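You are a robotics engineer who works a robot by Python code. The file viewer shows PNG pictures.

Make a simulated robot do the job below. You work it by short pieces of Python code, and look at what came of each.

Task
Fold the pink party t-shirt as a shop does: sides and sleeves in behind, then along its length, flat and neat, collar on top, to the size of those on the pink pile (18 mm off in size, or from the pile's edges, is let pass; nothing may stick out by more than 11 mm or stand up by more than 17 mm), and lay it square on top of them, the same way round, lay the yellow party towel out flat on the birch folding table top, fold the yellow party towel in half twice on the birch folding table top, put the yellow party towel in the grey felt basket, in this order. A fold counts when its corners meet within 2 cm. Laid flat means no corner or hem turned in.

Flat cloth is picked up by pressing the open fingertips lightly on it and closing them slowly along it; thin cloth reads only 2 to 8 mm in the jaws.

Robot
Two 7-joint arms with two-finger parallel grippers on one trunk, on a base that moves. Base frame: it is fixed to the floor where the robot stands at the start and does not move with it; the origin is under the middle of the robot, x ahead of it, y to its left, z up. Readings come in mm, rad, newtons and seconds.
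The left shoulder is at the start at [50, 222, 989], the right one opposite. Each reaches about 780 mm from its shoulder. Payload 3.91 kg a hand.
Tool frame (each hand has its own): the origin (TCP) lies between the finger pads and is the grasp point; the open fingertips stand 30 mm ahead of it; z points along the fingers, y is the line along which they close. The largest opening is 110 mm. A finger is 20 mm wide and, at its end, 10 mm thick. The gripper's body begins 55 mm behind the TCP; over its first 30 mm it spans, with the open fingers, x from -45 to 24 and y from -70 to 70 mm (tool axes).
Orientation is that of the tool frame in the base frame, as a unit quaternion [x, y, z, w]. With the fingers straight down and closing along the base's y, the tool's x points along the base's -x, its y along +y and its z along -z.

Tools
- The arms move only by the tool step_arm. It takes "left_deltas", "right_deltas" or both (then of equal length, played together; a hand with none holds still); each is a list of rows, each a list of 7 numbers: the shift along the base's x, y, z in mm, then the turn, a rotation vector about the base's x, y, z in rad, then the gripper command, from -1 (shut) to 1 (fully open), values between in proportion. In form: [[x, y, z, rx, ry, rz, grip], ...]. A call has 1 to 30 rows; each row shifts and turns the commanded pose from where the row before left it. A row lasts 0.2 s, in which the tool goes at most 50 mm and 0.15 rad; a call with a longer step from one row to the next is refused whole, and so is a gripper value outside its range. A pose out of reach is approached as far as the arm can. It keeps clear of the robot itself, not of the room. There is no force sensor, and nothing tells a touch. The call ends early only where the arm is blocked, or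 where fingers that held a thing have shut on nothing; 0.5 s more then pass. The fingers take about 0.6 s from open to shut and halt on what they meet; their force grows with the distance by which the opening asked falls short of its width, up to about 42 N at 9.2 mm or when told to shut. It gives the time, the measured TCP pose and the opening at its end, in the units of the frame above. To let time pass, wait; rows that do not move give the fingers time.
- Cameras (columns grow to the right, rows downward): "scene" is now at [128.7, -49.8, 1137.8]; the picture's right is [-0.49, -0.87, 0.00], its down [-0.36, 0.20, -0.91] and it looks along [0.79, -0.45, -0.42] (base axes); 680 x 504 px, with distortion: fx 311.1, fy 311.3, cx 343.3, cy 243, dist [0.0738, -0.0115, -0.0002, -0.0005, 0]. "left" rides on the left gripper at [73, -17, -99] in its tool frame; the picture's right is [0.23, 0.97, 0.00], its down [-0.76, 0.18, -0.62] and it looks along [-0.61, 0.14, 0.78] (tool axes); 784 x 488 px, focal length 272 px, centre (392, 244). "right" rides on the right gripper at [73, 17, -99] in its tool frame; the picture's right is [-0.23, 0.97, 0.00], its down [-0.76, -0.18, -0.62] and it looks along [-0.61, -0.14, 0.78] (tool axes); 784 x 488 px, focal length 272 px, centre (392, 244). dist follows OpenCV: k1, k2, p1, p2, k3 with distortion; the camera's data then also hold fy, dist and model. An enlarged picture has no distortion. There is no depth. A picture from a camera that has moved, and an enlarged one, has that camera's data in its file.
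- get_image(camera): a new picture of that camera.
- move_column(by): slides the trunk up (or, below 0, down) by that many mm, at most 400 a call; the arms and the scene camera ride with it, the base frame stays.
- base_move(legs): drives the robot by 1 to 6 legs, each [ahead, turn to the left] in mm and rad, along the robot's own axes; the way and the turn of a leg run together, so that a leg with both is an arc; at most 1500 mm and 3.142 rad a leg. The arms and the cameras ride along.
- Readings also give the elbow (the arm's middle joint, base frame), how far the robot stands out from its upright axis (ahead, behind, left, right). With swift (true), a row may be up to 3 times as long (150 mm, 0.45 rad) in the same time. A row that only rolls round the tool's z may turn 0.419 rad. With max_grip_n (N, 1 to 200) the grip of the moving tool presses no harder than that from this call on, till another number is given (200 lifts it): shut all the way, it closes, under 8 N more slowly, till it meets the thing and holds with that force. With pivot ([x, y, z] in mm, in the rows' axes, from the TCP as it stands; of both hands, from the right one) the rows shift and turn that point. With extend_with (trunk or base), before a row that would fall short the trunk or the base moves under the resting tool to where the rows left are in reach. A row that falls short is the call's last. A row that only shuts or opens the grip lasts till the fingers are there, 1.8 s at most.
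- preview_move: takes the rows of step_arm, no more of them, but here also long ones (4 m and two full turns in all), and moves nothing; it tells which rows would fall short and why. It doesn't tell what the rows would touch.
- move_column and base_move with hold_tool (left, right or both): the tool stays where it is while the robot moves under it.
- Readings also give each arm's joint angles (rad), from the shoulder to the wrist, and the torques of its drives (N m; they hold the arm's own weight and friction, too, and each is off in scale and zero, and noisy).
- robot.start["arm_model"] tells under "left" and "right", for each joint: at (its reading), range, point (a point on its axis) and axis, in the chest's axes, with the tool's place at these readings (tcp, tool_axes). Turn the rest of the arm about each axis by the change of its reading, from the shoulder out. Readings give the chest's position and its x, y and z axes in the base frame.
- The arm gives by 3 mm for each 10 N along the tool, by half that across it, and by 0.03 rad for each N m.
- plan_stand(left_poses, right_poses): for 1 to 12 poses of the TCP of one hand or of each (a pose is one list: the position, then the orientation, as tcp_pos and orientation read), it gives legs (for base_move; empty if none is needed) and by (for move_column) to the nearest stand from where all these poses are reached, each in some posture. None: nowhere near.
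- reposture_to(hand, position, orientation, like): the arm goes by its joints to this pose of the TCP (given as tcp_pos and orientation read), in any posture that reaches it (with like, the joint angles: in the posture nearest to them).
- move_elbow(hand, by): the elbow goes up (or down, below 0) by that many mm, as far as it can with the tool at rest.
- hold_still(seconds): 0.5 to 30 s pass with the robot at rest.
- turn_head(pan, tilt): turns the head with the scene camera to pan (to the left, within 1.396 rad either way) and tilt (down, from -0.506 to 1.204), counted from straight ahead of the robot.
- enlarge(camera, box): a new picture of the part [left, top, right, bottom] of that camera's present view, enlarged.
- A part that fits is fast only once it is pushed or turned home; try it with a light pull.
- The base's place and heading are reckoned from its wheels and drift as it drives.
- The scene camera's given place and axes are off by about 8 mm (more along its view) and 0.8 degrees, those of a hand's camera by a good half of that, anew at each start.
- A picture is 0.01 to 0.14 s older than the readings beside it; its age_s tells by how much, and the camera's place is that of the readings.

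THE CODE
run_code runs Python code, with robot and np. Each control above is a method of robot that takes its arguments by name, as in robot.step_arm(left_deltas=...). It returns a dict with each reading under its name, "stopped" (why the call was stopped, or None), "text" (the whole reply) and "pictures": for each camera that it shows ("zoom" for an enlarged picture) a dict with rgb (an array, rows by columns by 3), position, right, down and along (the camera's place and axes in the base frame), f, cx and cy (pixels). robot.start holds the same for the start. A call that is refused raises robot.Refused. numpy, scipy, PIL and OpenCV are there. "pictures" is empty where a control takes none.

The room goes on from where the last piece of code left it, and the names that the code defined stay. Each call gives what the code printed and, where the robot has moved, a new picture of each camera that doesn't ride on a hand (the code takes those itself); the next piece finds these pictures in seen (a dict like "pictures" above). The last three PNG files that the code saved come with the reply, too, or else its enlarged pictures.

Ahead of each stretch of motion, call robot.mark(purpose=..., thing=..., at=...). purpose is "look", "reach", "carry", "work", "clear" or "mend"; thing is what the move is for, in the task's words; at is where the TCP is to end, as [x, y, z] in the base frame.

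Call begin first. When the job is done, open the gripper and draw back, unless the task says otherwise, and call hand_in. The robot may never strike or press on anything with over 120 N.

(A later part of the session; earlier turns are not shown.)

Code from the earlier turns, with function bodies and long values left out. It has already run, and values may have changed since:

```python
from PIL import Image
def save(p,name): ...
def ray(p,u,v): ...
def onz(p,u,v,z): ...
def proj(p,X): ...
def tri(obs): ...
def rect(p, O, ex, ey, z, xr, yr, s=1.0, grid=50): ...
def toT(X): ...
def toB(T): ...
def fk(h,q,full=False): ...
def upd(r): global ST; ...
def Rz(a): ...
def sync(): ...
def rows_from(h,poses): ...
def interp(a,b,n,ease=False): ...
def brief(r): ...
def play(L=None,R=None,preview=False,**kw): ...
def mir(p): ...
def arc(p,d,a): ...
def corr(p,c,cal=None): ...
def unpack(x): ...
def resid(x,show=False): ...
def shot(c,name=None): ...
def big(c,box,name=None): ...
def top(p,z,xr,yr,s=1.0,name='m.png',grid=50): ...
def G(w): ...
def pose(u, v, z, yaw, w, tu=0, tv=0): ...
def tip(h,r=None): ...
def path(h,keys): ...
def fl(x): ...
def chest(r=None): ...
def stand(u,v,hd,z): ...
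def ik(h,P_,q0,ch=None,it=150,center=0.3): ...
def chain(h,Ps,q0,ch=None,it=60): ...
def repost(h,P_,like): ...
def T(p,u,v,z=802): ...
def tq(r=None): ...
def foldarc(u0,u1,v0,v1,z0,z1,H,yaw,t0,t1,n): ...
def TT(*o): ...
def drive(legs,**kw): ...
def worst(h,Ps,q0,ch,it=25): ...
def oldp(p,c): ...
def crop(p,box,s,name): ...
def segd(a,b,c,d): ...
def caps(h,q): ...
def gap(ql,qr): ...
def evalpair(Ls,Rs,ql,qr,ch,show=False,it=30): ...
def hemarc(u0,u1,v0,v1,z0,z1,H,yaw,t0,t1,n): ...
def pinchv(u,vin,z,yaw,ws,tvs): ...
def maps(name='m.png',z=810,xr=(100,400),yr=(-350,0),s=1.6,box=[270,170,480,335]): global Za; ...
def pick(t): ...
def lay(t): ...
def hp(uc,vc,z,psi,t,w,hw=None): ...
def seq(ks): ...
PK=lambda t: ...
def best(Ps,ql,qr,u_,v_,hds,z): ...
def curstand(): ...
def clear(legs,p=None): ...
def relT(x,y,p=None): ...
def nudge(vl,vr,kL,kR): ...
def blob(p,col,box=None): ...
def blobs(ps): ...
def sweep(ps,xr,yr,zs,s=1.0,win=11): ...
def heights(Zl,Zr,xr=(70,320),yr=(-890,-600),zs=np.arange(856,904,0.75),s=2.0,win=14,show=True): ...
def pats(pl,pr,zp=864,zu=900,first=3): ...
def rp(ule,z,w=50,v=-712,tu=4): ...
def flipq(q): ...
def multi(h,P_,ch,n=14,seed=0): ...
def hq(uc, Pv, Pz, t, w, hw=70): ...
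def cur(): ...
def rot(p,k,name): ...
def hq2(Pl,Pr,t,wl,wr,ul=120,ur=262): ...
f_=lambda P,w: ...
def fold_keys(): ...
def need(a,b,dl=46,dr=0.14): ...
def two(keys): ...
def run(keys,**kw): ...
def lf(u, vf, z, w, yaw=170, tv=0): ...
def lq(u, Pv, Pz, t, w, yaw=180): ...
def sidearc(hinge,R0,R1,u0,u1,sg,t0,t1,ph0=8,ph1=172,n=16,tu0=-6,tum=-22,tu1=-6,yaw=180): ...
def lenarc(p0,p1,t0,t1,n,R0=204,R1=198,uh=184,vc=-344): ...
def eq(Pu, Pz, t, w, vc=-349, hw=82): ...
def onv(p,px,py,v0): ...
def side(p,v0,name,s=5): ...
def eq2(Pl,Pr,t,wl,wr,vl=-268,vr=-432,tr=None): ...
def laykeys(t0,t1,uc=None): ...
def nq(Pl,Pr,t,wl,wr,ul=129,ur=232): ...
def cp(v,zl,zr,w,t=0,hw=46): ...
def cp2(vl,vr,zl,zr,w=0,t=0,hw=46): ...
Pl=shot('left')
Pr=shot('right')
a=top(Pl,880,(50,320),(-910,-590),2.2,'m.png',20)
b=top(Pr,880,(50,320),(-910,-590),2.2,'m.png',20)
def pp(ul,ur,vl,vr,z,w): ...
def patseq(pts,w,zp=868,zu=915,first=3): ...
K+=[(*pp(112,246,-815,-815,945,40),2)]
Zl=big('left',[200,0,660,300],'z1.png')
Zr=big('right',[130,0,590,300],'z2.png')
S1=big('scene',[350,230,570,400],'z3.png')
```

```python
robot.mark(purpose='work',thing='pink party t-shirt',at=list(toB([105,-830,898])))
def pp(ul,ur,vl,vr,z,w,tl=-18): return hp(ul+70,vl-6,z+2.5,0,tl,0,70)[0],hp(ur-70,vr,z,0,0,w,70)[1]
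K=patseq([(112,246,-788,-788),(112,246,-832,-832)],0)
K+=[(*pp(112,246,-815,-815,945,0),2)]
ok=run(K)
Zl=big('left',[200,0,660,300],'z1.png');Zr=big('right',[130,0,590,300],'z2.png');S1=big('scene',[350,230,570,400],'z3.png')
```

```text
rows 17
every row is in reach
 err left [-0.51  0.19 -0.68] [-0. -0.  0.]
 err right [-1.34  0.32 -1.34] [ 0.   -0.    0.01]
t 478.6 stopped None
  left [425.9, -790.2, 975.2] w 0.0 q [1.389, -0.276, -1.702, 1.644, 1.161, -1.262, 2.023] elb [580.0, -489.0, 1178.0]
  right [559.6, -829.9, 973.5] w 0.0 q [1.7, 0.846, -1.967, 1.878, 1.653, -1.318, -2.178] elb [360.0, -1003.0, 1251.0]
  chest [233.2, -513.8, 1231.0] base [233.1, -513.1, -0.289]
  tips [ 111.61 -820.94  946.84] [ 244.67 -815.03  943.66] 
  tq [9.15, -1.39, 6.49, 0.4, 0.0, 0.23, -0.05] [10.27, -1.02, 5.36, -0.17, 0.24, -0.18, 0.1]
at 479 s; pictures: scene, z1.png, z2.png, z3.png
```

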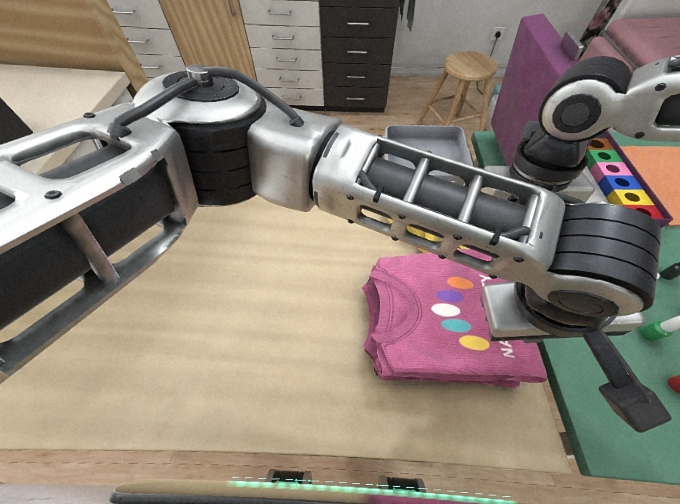

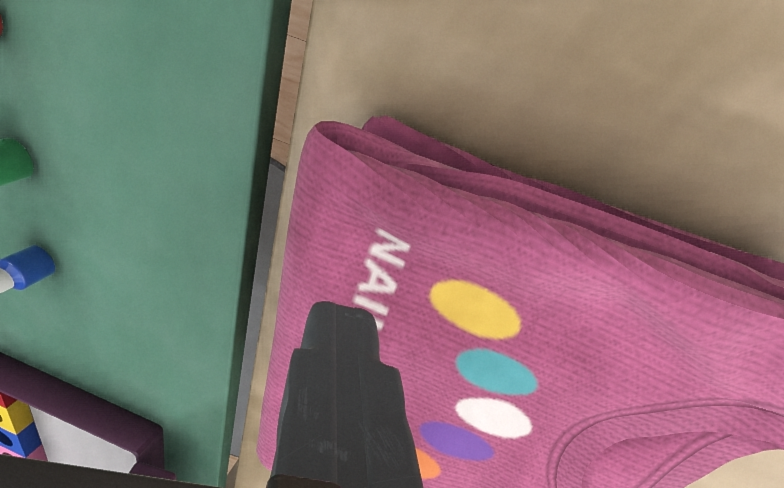

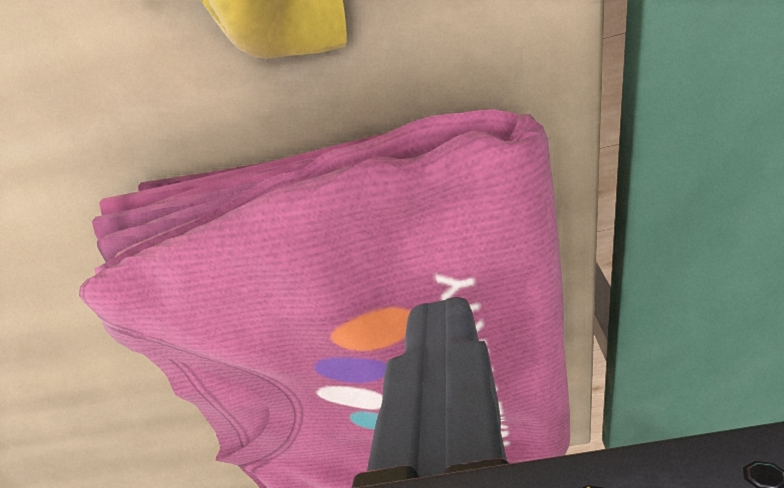

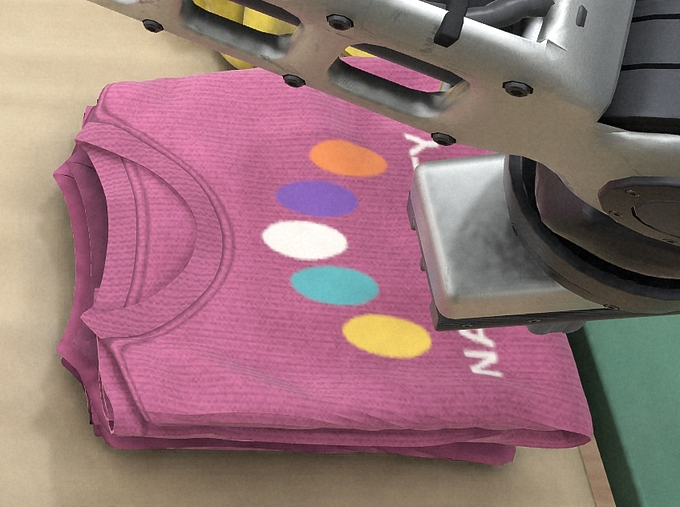

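```python
print('yellow',TT((Zl,475,309),(S1,386,336)))
print('teal',TT((Zl,497,372),(S1,334,285)))
print('white',TT((Zl,494,417),(S1,305,240)))
print('purple',TT((Zl,457,440),(S1,317,198),(Zr,355,369)))
print('orange',TT((S1,348,158),(Zr,372,328)))
print('N',TT((Zl,377,231),(S1,502,375)))
print('near corner',TT((Zl,312,128),(S1,593,438)))
print('Y',TT((Zr,436,276),(S1,405,136)))
print('far corner',[np.round(T(Zr,545,130,z)) for z in (865,875,885)],[np.round(T(Zr,490,110,z)) for z in (862,868,875)])
H,Q=heights(Zl,Zr,zs=np.arange(856,912,0.75))
```

```text
yellow (array([ 119.6, -777.1,  881.8]), [0.2, 0.2])
teal (array([ 143.1, -755.2,  884.9]), [0.1, 0.1])
white (array([ 166.5, -744.5,  885.9]), [0.2, 0.2])
purple (array([ 189.5, -754.4,  886.5]), [1.0, 0.3, 1.2])
orange (array([ 213.3, -773.9,  888.2]), [0.4, 0.4])
N (array([ 102.4, -827.4,  883.4]), [0.5, 0.5])
near corner (array([  77. , -865.1,  875.9]), [0.3, 0.3])
Y (array([ 230.5, -809.8,  883.4]), [0.3, 0.3])
far corner [array([ 273., -865.,  865.]), array([ 276., -863.,  875.]), array([ 279., -861.,  885.])] [array([ 284., -844.,  862.]), array([ 286., -844.,  868.]), array([ 287., -844.,  875.])]
offsets [0.26 0.26 0.26 0.26 0.26 0.25 0.25 0.25 0.25 0.25 0.25]
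     -630 -650 -670 -690 -710 -730 -750 -770 -790 -810 -830 -850 -870
 295    .    .    .    .    .    .    .    .    .    .    .    .   56
 280    .    .    .    .    .    .    .   60    .   89    .    .   58
 265    .    .    .    .    .    .    .    .    .    .    .    .    .
 250    .    .    .    .    .    .    .    .   56    .    .    .  112
 235    .    .    .    .    .    .   79    .    .    .    .    .   56
 220    .    .    .    .    .    .   90    .  110    .    .   95    .
 205    .    .    .    .    .    .   89   92   61    .   76   88    .
 190    .    .    .    .   76   83   60  112   77   81   81   90   56
 175    .   68   70   76   74   78   85   86    .   56   85   69  111
 160   68   64    .   76   76   78   89   87    .    .   99   70   64
 145   74   78   76   76   76   78   79   84    .    .  110    .   64
 130   83    .    .   77   76    .   67    .    .    .    .    .   67
 115   71    .    .    .   76    .   62    .    .    .   80   84   70
 100    .    .   70    .    .    .    .  105    .    .    .   85   70
at 479 s; pictures: m.png
```

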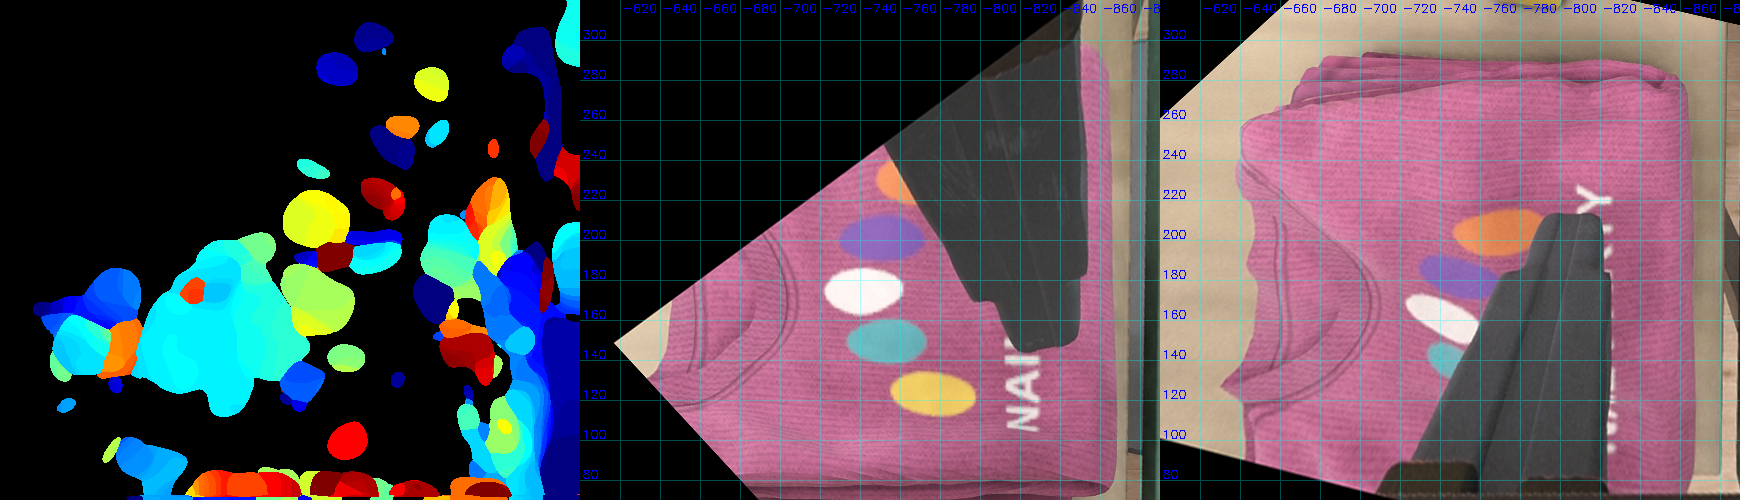

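```python
Fr=big('right',[270,40,470,140],'z1.png');Gr=big('right',[160,70,330,220],'z2.png');Pr=shot('right')
print(toT(np.array(Pr['position'])))
top(Pr,866,(230,310),(-890,-610),4,'m.png',10)
```

```text
[ 329.07 -831.62 1064.87]
at 479 s; pictures: z1.png, z2.png, m.png
```

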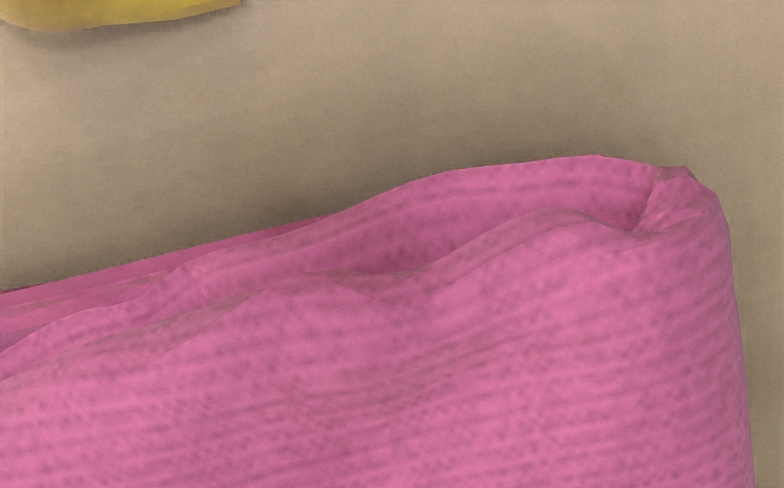

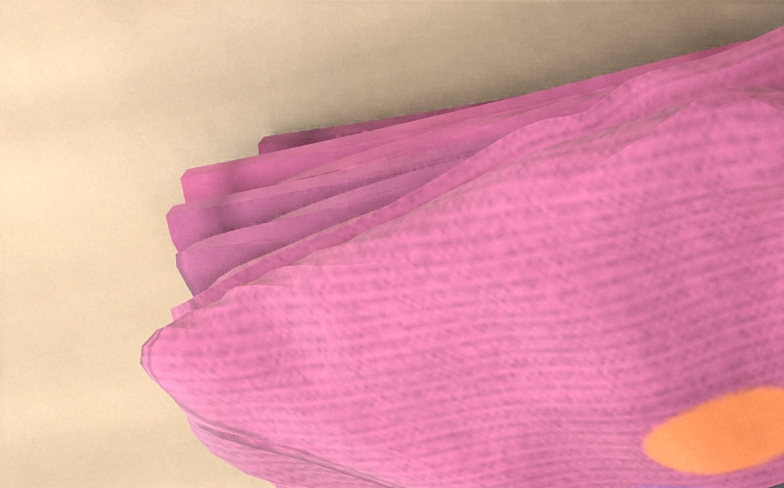

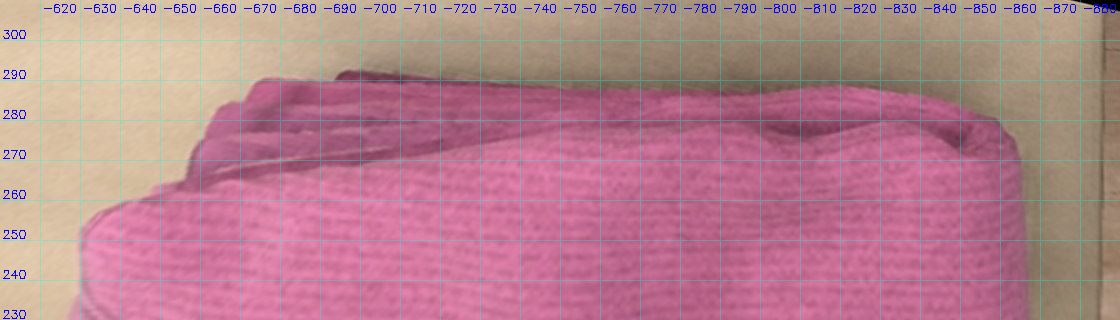

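```python
robot.mark(purpose='work',thing='pink party t-shirt',at=list(toB([281,-814,892])))
def lp(u,v,z,t=-18,w=0): return hp(u+70,v-6,z+2.5,0,t,w,70)[0]
def rp(u,v,z,w=0,t=0): return hp(u-70,v,z,0,t,w,70)[1]
K=[(lp(182,-815,915),rp(304,-812,910,40),3),(lp(182,-815,868),rp(304,-812,855,40),3),(lp(182,-815,867.7),rp(294,-812,856,40),1),(lp(182,-815,867.7),rp(289,-812,861,40),2),(lp(182,-815,867.7),rp(279,-812,862,40),3)]
ok=run(K)
Zl=big('left',[200,0,660,300],'z1.png');Zr=big('right',[130,0,590,300],'z2.png')
```

```text
rows 12
every row is in reach
 err left [-1.07 -0.98  1.42] [-0.01 -0.    0.  ]
 err right [-0.68  0.67 -1.44] [ 0. -0.  0.]
t 481.3 stopped None
  left [492.9, -809.7, 900.0] w 0.0 q [1.262, -0.25, -1.792, 1.358, 1.14, -1.079, 1.763] elb [576.0, -479.0, 1141.0]
  right [592.9, -835.3, 890.4] w 40.0 q [1.511, 0.709, -1.995, 1.618, 1.587, -1.173, -2.267] elb [395.0, -981.0, 1209.0]
  chest [233.0, -513.6, 1230.9] base [233.1, -513.1, -0.289]
  tips [ 181.34 -822.35  871.68] [ 278.21 -811.47  860.56] 
  tq [8.8, -1.24, 4.13, 0.31, 0.16, -0.08, 0.0] [10.93, 0.52, 4.3, 0.78, 0.36, -0.35, 0.08]
at 482 s; pictures: scene, z1.png, z2.png
```

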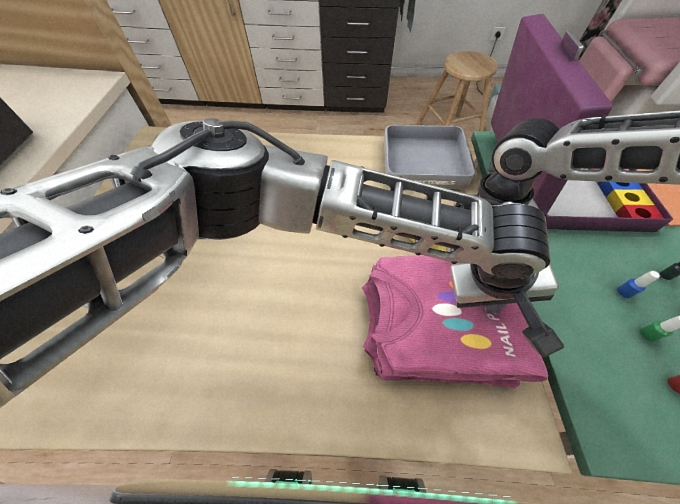

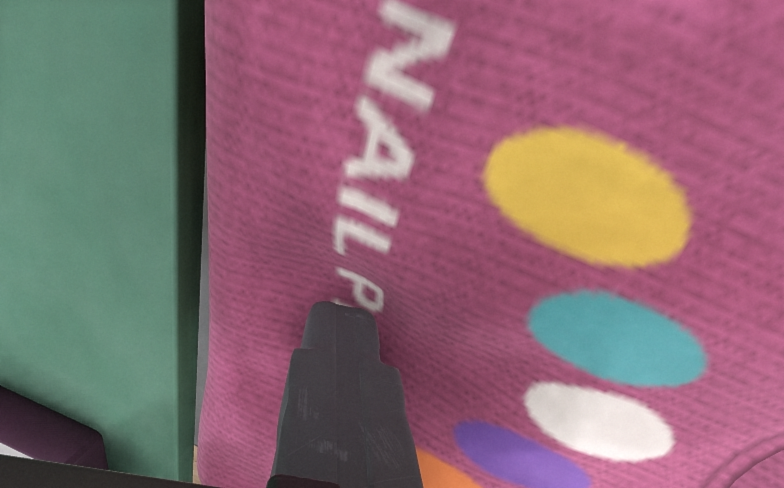

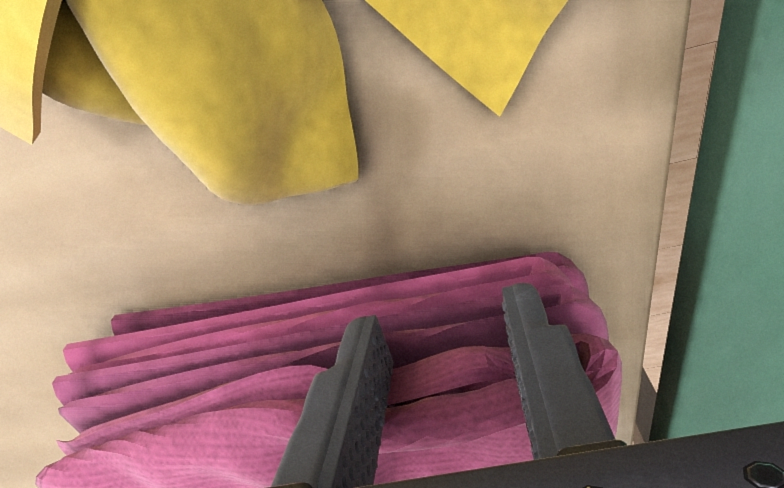

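```python
robot.mark(purpose='clear',thing='pink party t-shirt',at=list(toB([262,-812,970])))
K=[(lp(182,-815,868),rp(296,-812,866,40),2),(lp(160,-812,905),rp(292,-812,908,40),2),(lp(125,-800,945),rp(262,-800,945,40),2)]
ok=run(K)
Zl=big('left',[200,0,660,300],'z1.png');Zr=big('right',[130,0,590,300],'z2.png');Pr=shot('right');Pl=shot('left')
a=top(Pr,866,(230,310),(-890,-610),4,'m.png',10);b=top(Pl,866,(50,130),(-890,-610),4,'m.png',10);Image.fromarray(np.vstack([a,b])).save('m.png')
```

```text
rows 6
every row is in reach
 err left [-1.08 -0.28 -1.18] [-0. -0.  0.]
 err right [-1.11 -0.16 -1.44] [ 0. -0.  0.]
t 483.2 stopped None
  left [441.8, -779.6, 974.7] w 0.0 q [1.393, -0.218, -1.7, 1.679, 1.162, -1.255, 1.998] elb [590.0, -474.0, 1178.0]
  right [579.2, -820.1, 973.4] w 40.0 q [1.691, 0.775, -1.957, 1.803, 1.676, -1.314, -2.182] elb [379.0, -992.0, 1251.0]
  chest [233.2, -513.9, 1231.2] base [233.1, -513.1, -0.289]
  tips [ 124.18 -806.54  946.34] [ 261.01 -800.38  943.56] 
  tq [10.04, -1.0, 6.61, 0.79, 0.03, 0.11, 0.01] [11.02, -0.8, 5.31, -0.25, 0.27, -0.26, 0.09]
at 483 s; pictures: scene, z1.png, z2.png, m.png
```

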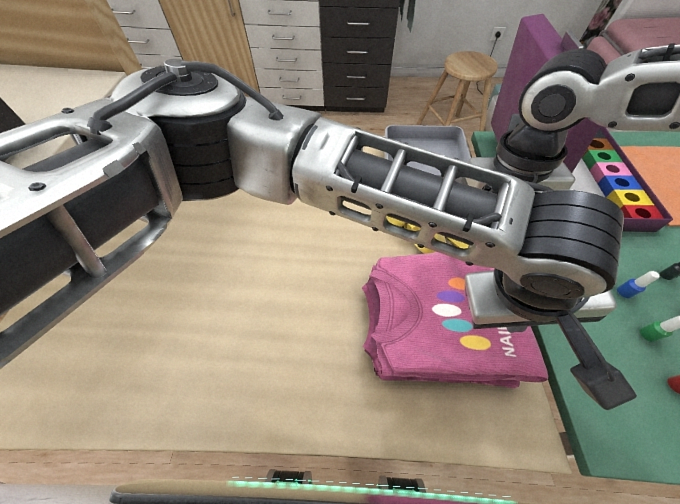

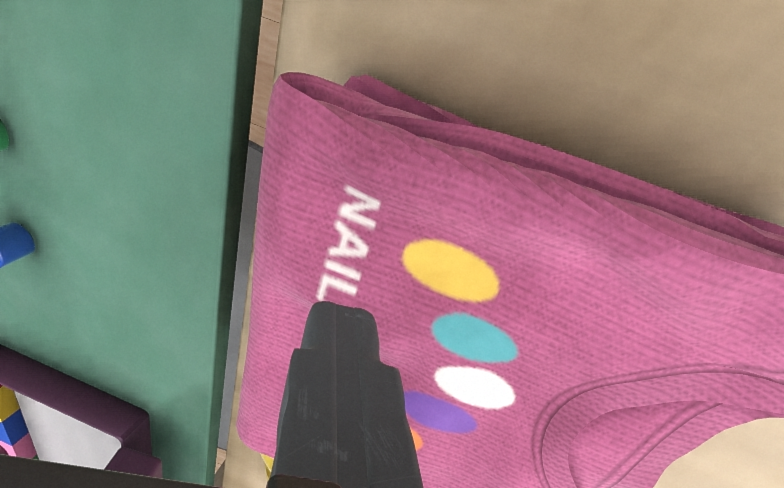

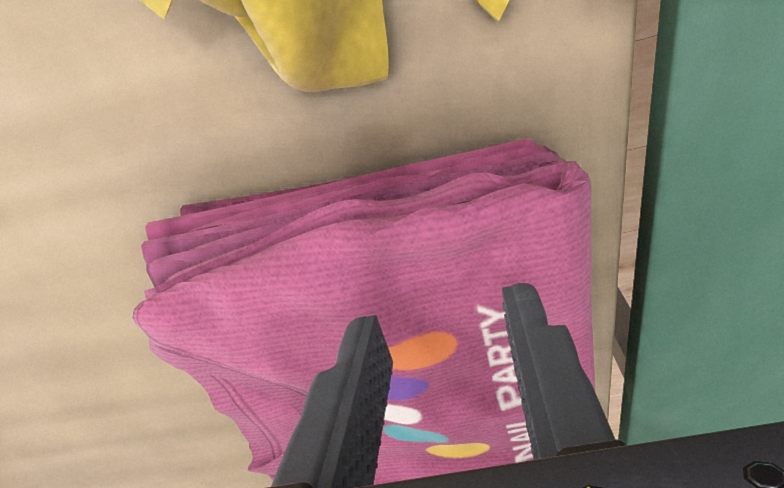

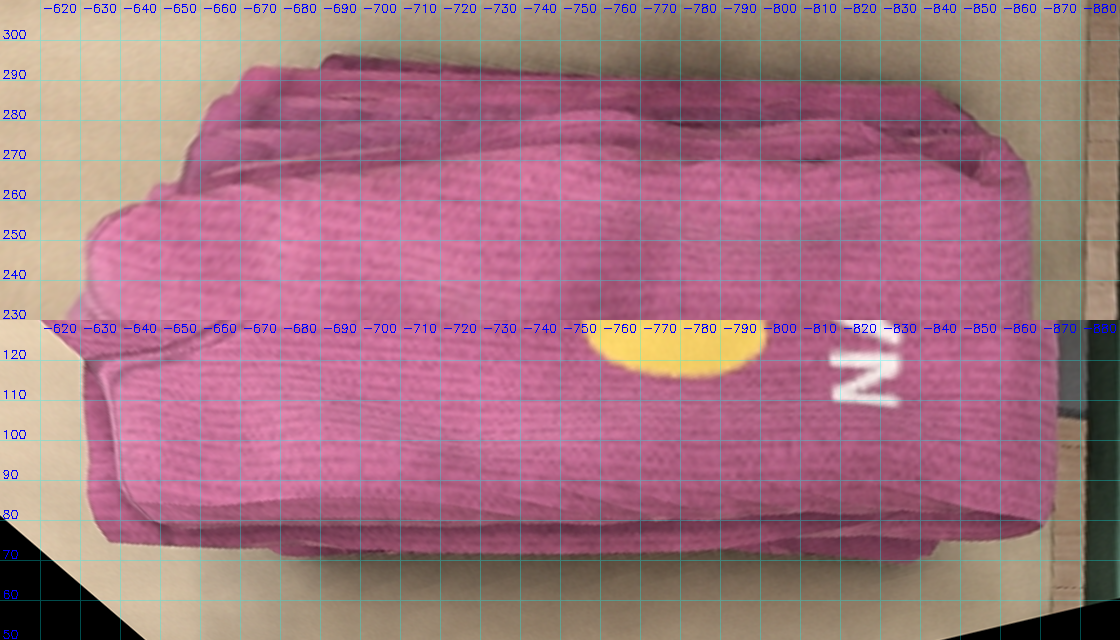

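```python
robot.mark(purpose='work',thing='pink party t-shirt',at=list(toB([79,-715,892])))
def lv(u,v,z,w=0,t=0): return hp(u+70,v,z,0,t,w,70)[0]
K=[(lv(56,-718,915,66),rp(182,-725,920,0),4),(lv(56,-718,856,66),rp(180,-725,868,0),3),(lv(64,-718,857,66),rp(180,-725,867.7,0),1),(lv(69,-718,861,66),rp(180,-725,867.7,0),2),(lv(81,-718,862,66),rp(180,-725,867.7,0),3),
 (lv(62,-718,866,66),rp(180,-725,868,0),2),(lv(66,-722,908,66),rp(200,-728,905,0),2),(lv(100,-735,960,66),rp(255,-735,960,66),3)]
ok=run(K)
Zl=big('left',[130,0,590,300],'z1.png');Zr=big('right',[200,0,660,300],'z2.png');Pr=shot('right');Pl=shot('left')
def edges():
    a=top(Pr,866,(230,310),(-890,-610),4,'m.png',10);b=top(Pl,866,(50,130),(-890,-610),4,'m.png',10);Image.fromarray(np.vstack([a,b])).save('m.png')
edges()
```

```text
rows 20
left hand would fall short: row 4 (row 4: the arm would meet the robot's body; short by 14.0 mm and 0.035 rad; another posture of the arm reaches the last pose; with extend_with the robot looks for a place from which the rows are in reach)
at 483 s; pictures: scene, z1.png, z2.png, m.png
```

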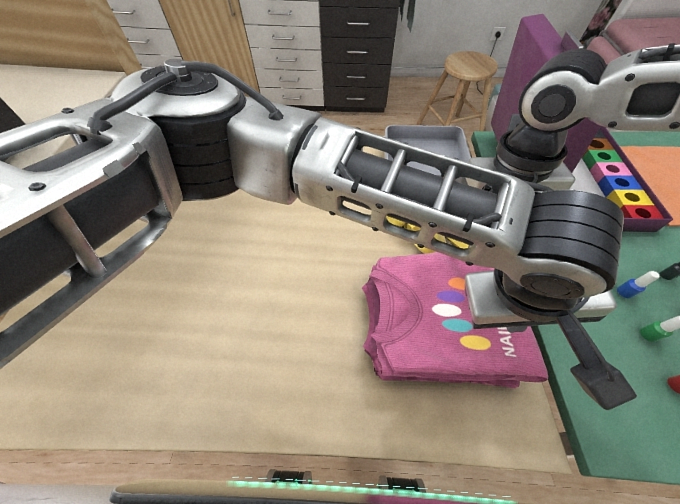

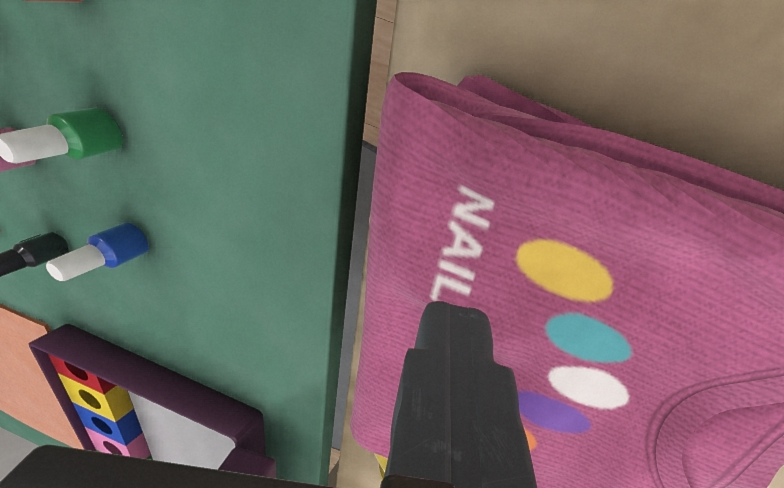

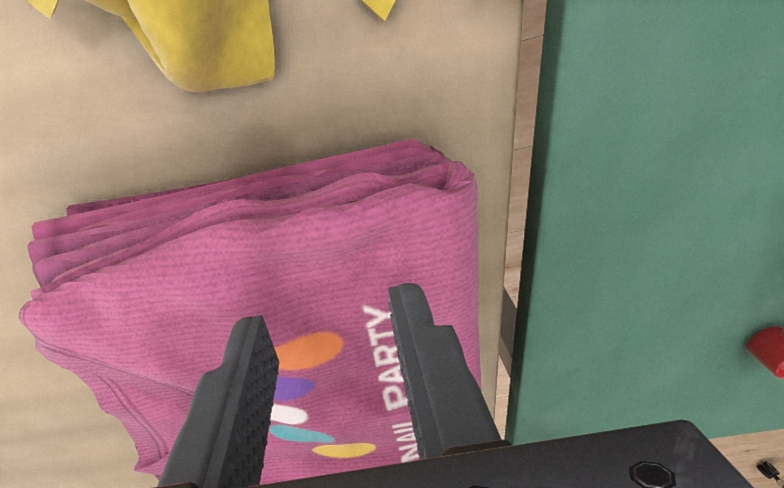

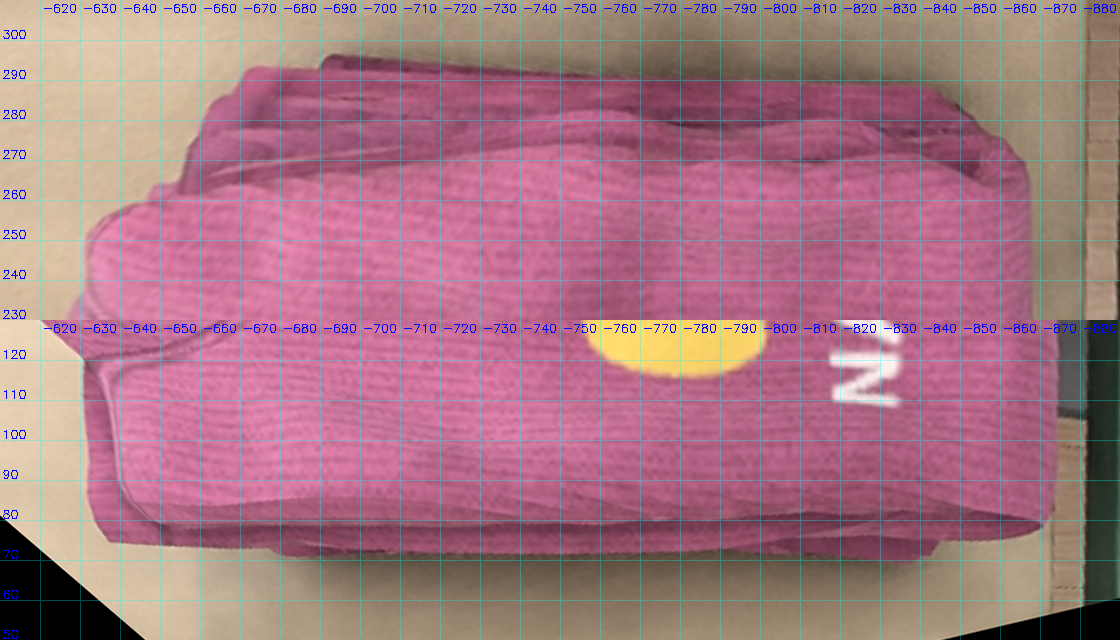

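```python
robot.mark(purpose='work',thing='pink party t-shirt',at=list(toB([79,-715,892])))
def lv(u,v,z,w=0,tu=0): return pose(u,v,z,0,w,tu=tu)
K=[(lv(64,-718,912,66,-2),rp(190,-725,920,0),4),(lv(58,-718,890,66,-2),rp(188,-725,895,0),1),(lv(58,-718,856,66,-1),rp(186,-725,868,0),2),(lv(64,-718,857,66),rp(186,-725,867.7,0),1),(lv(69,-718,861,66,2),rp(186,-725,867.7,0),2),(lv(81,-718,862,66,3),rp(186,-725,867.7,0),3),
 (lv(63,-718,866,66),rp(186,-725,868,0),2),(lv(68,-722,908,66,-2),rp(205,-728,905,0),2),(lv(105,-735,960,66,4),rp(255,-735,960,66),3)]
ok=run(K)
Zl=big('left',[130,0,590,300],'z1.png');Zr=big('right',[200,0,660,300],'z2.png');Pr=shot('right');Pl=shot('left')
edges()
```

```text
rows 20
every row is in reach
 err left [-1.36  0.13 -0.93] [-0.    0.    0.01]
 err right [-0.77  0.37 -1.04] [0. 0. 0.]
t 487.6 stopped None
  left [439.4, -714.6, 989.0] w 65.8 q [1.471, -0.22, -1.679, 1.738, 1.398, -1.529, 1.998] elb [593.0, -476.0, 1201.0]
  right [589.8, -755.0, 988.8] w 65.5 q [1.682, 0.614, -1.888, 1.801, 1.705, -1.347, -2.025] elb [417.0, -962.0, 1253.0]
  chest [233.2, -513.7, 1231.1] base [233.1, -513.1, -0.289]
  tips [ 103.62 -735.25  959.07] [ 254.08 -734.79  958.97] 
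  tq [10.32, -0.04, 6.04, 0.34, 0.0, -0.11, 0.01] [11.87, -0.83, 5.14, -0.15, 0.14, -0.07, 0.16]
at 488 s; pictures: scene, z1.png, z2.png, m.png
```

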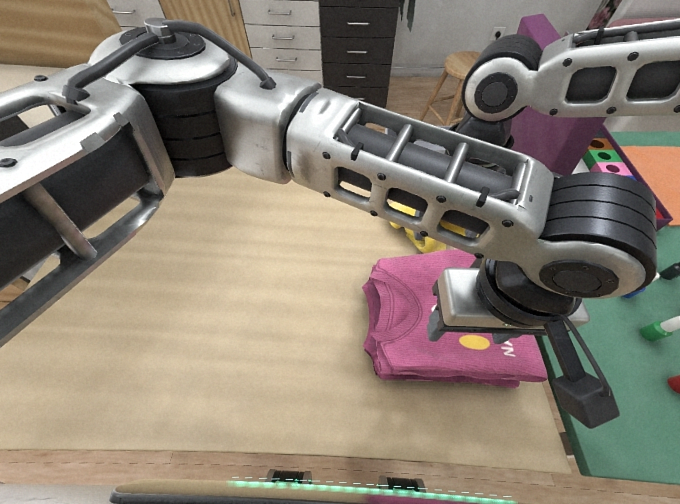

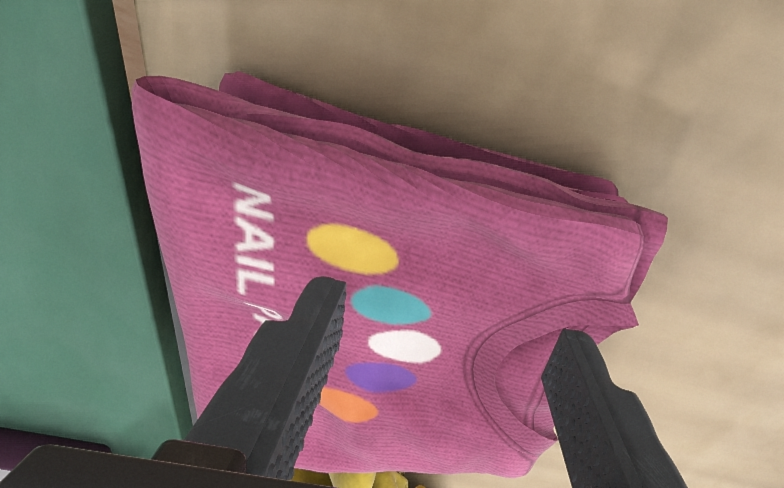

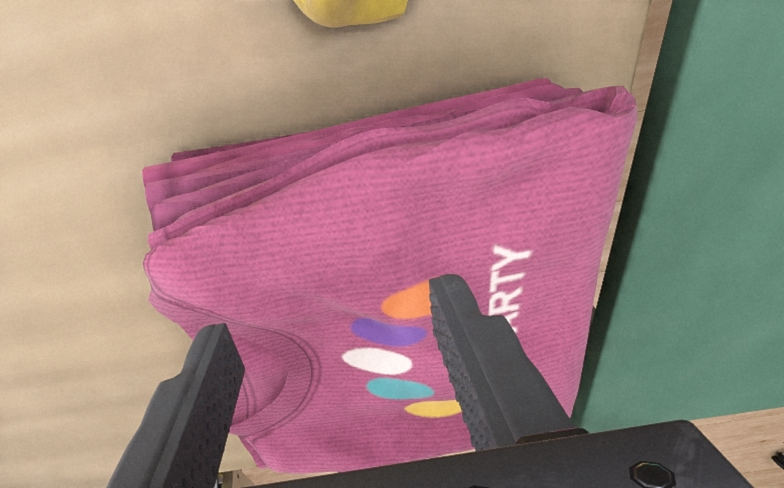

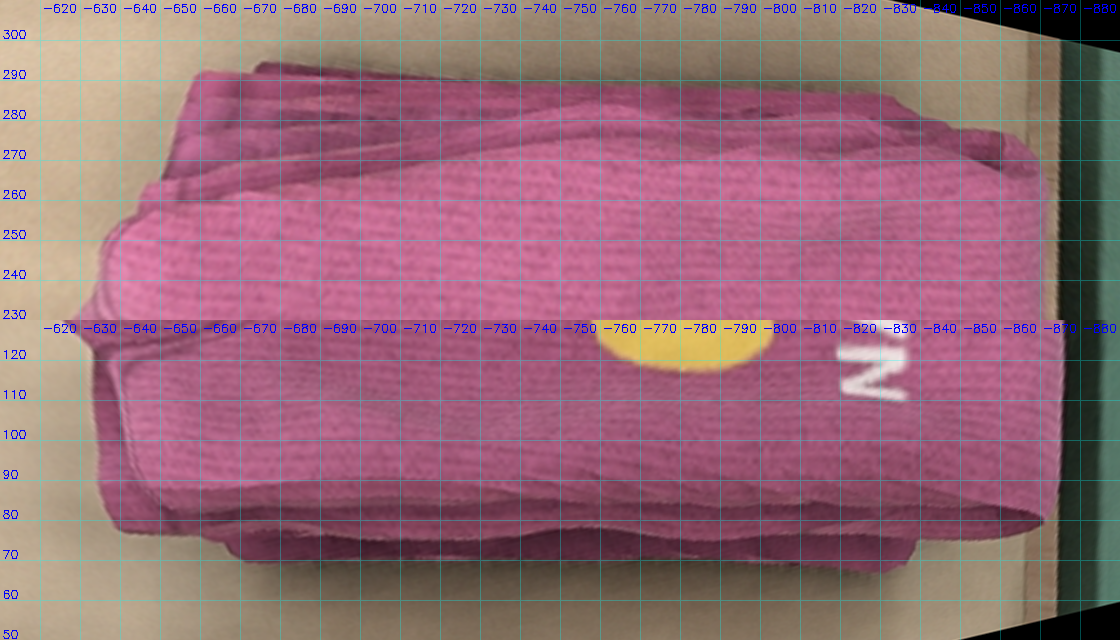

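```python
S1=big('scene',[350,230,570,400],'z3.png')
print('teal',TT((Zl,391,304),(Zr,400,389)))
print('white',TT((Zl,405,346),(Zr,377,361)))
print('purple',TT((Zl,381,377),(Zr,389,331)))
Yl=big('left',[170,20,530,320]);Yr=big('right',[270,20,630,320])
H,Q=heights(Yl,Yr,zs=np.arange(862,904,0.75),win=16)
```

```text
teal (array([ 144.5, -756.4,  883. ]), [0.6, 0.6])
white (array([ 169.1, -745.5,  881.6]), [0.2, 0.2])
purple (array([ 191.3, -755.1,  884.8]), [0.2, 0.2])
offsets [0.31 0.31 0.32 0.31 0.31 0.31 0.31 0.31 0.31 0.31 0.31]
     -630 -650 -670 -690 -710 -730 -750 -770 -790 -810 -830 -850 -870
 295    .    .    .    .    .    .    .    .    .    .    .    .    .
 280   64    .    .    .    .    .    .    .    .    .    .    .   79
 265   81   81    .    .    .    .   90    .   91    .    .    .   88
 250   81   83   87   88   88   88    .    .    .    .    .    .   72
 235   84   85    .   88   89   89    .   92    .    .    .   84   75
 220    .  100    .    .    .    .   90   94    .    .    .   92   94
 205    .    .   70    .   76    .   92    .    .    .    .   91   95
 190    .    .   78   76   74   77   83    .   62    .    .  100   69
 175    .   62   74   76   74   76   84   85   63  103    .  102   65
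 160    .   62   74   76   74   77   86   87   62    .    .  102   83
 145    .    .   76   76   76   79   80    .    .    .    .  102   80
 130   94  102   76   77   78   76   81   79    .   64    .   87   83
 115   75   76   76   77   77   77   79   80  100    .  100   84   77
 100   70   77   87    .    .   90    .    .  102    .    .    .   70
at 488 s; pictures: z3.png, m.png
```

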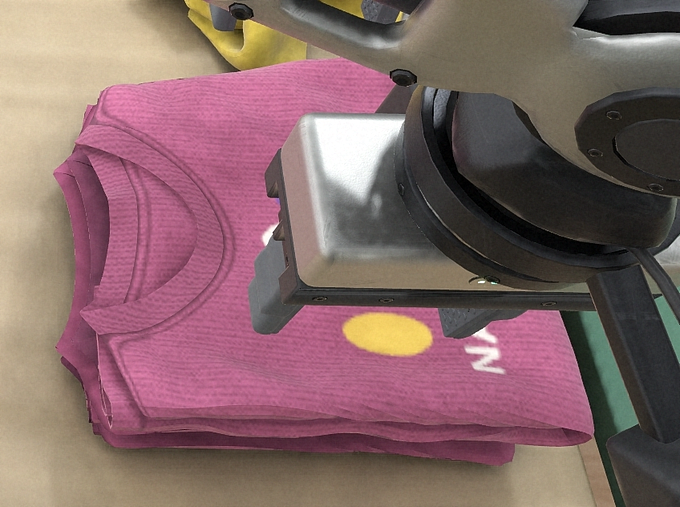

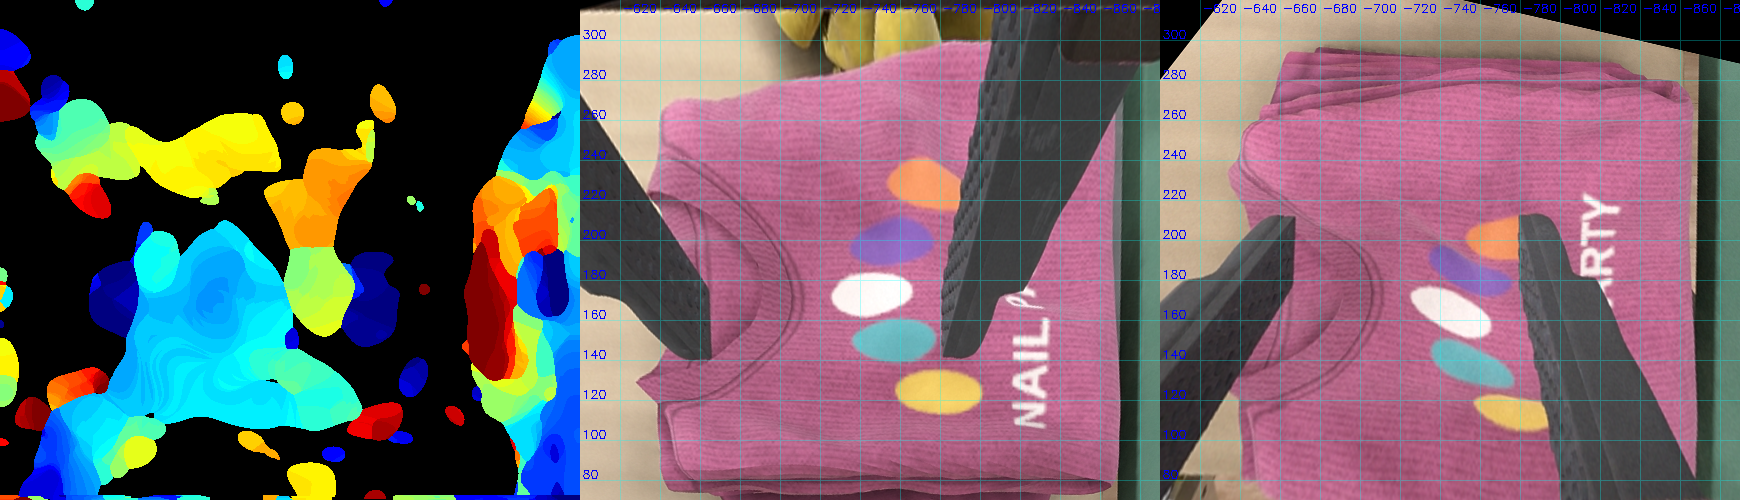

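```python
robot.mark(purpose='work',thing='pink party t-shirt',at=list(toB([150,-812,898])))
def pp(ul,ur,vl,vr,z,w): return lv(ul,vl,z,w,4),rp(ur,vr,z,w)
K=patseq([(146,243,-810,-814),(102,198,-810,-814),(100,240,-712,-712)],58,zp=867.5,zu=910)
K+=[(*pp(105,255,-735,-735,960,58),3)]
ok=run(K)
Zl=big('left',[130,0,590,300],'z1.png');Zr=big('right',[200,0,660,300],'z2.png');Pr=shot('right');Pl=shot('left')
edges()
```

```text
rows 26
left hand would fall short: row 3, 5, 6, 9, 10, 13 (row 3: joint 2 at its end (1 is at the shoulder); short by 8.0 mm and 0.0 rad; another posture of the arm reaches the last pose; with extend_with the robot looks for a place from which the rows are in reach)
at 488 s; pictures: scene, z1.png, z2.png, m.png
```

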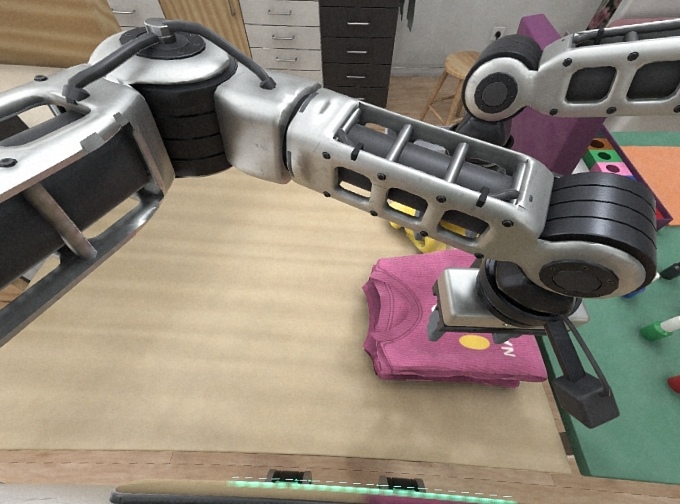

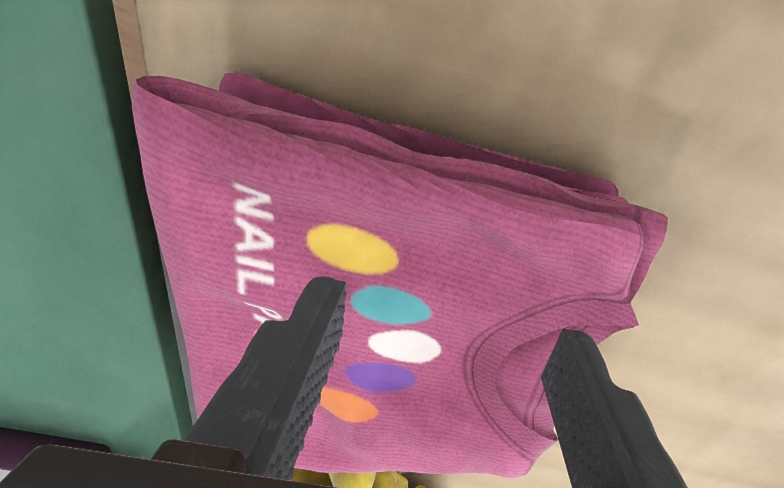

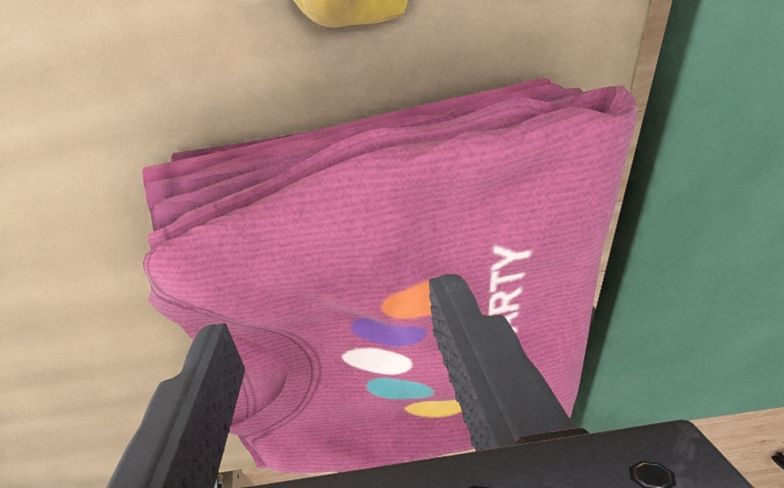

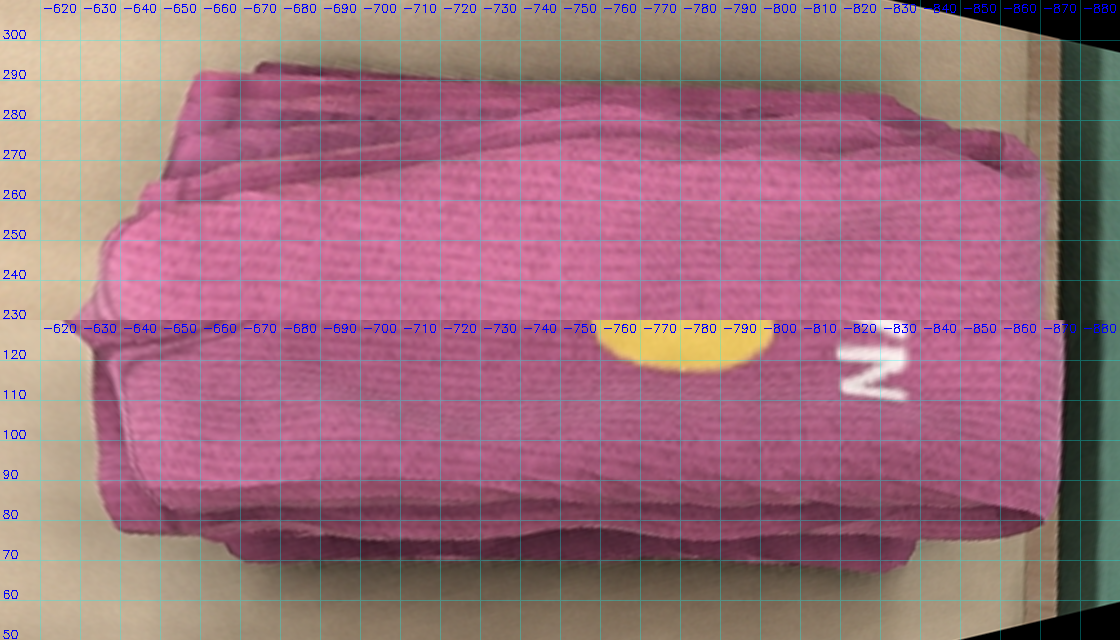

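```python
robot.mark(purpose='work',thing='pink party t-shirt',at=list(toB([150,-790,898])))
def pp(ul,ur,vl,vr,z,w): return lv(ul,vl,z,98 if vl<-750 else 58,4),rp(ur,vr,z,w)
K=patseq([(146,243,-790,-814),(102,198,-790,-814),(100,240,-712,-712)],58,zp=867.5,zu=910)
K+=[(*pp(105,255,-735,-735,960,58),3)]
ok=run(K)
if ok:
    Zl=big('left',[130,0,590,300],'z1.png');Zr=big('right',[200,0,660,300],'z2.png');Pr=shot('right');Pl=shot('left');edges()
```

```text
rows 26
every row is in reach
 err left [-1.36  0.13 -1.63] [ 0. -0.  0.]
 err right [-0.77 -0.13 -1.94] [0. 0. 0.]
t 493.2 stopped None
  left [439.4, -714.6, 988.3] w 57.8 q [1.44, -0.218, -1.66, 1.738, 1.37, -1.562, 1.99] elb [592.0, -475.0, 1192.0]
  right [589.8, -755.5, 987.9] w 57.5 q [1.695, 0.613, -1.906, 1.801, 1.712, -1.335, -2.026] elb [417.0, -962.0, 1256.0]
  chest [233.4, -513.8, 1230.8] base [233.1, -513.1, -0.289]
  tips [ 103.67 -735.19  958.37] [ 254.21 -735.28  958.07] 
  tq [10.21, -0.69, 6.43, 0.23, 0.14, -0.13, -0.05] [12.19, -0.56, 5.57, -0.57, 0.31, -0.24, 0.08]
at 493 s; pictures: scene, z1.png, z2.png, m.png
```

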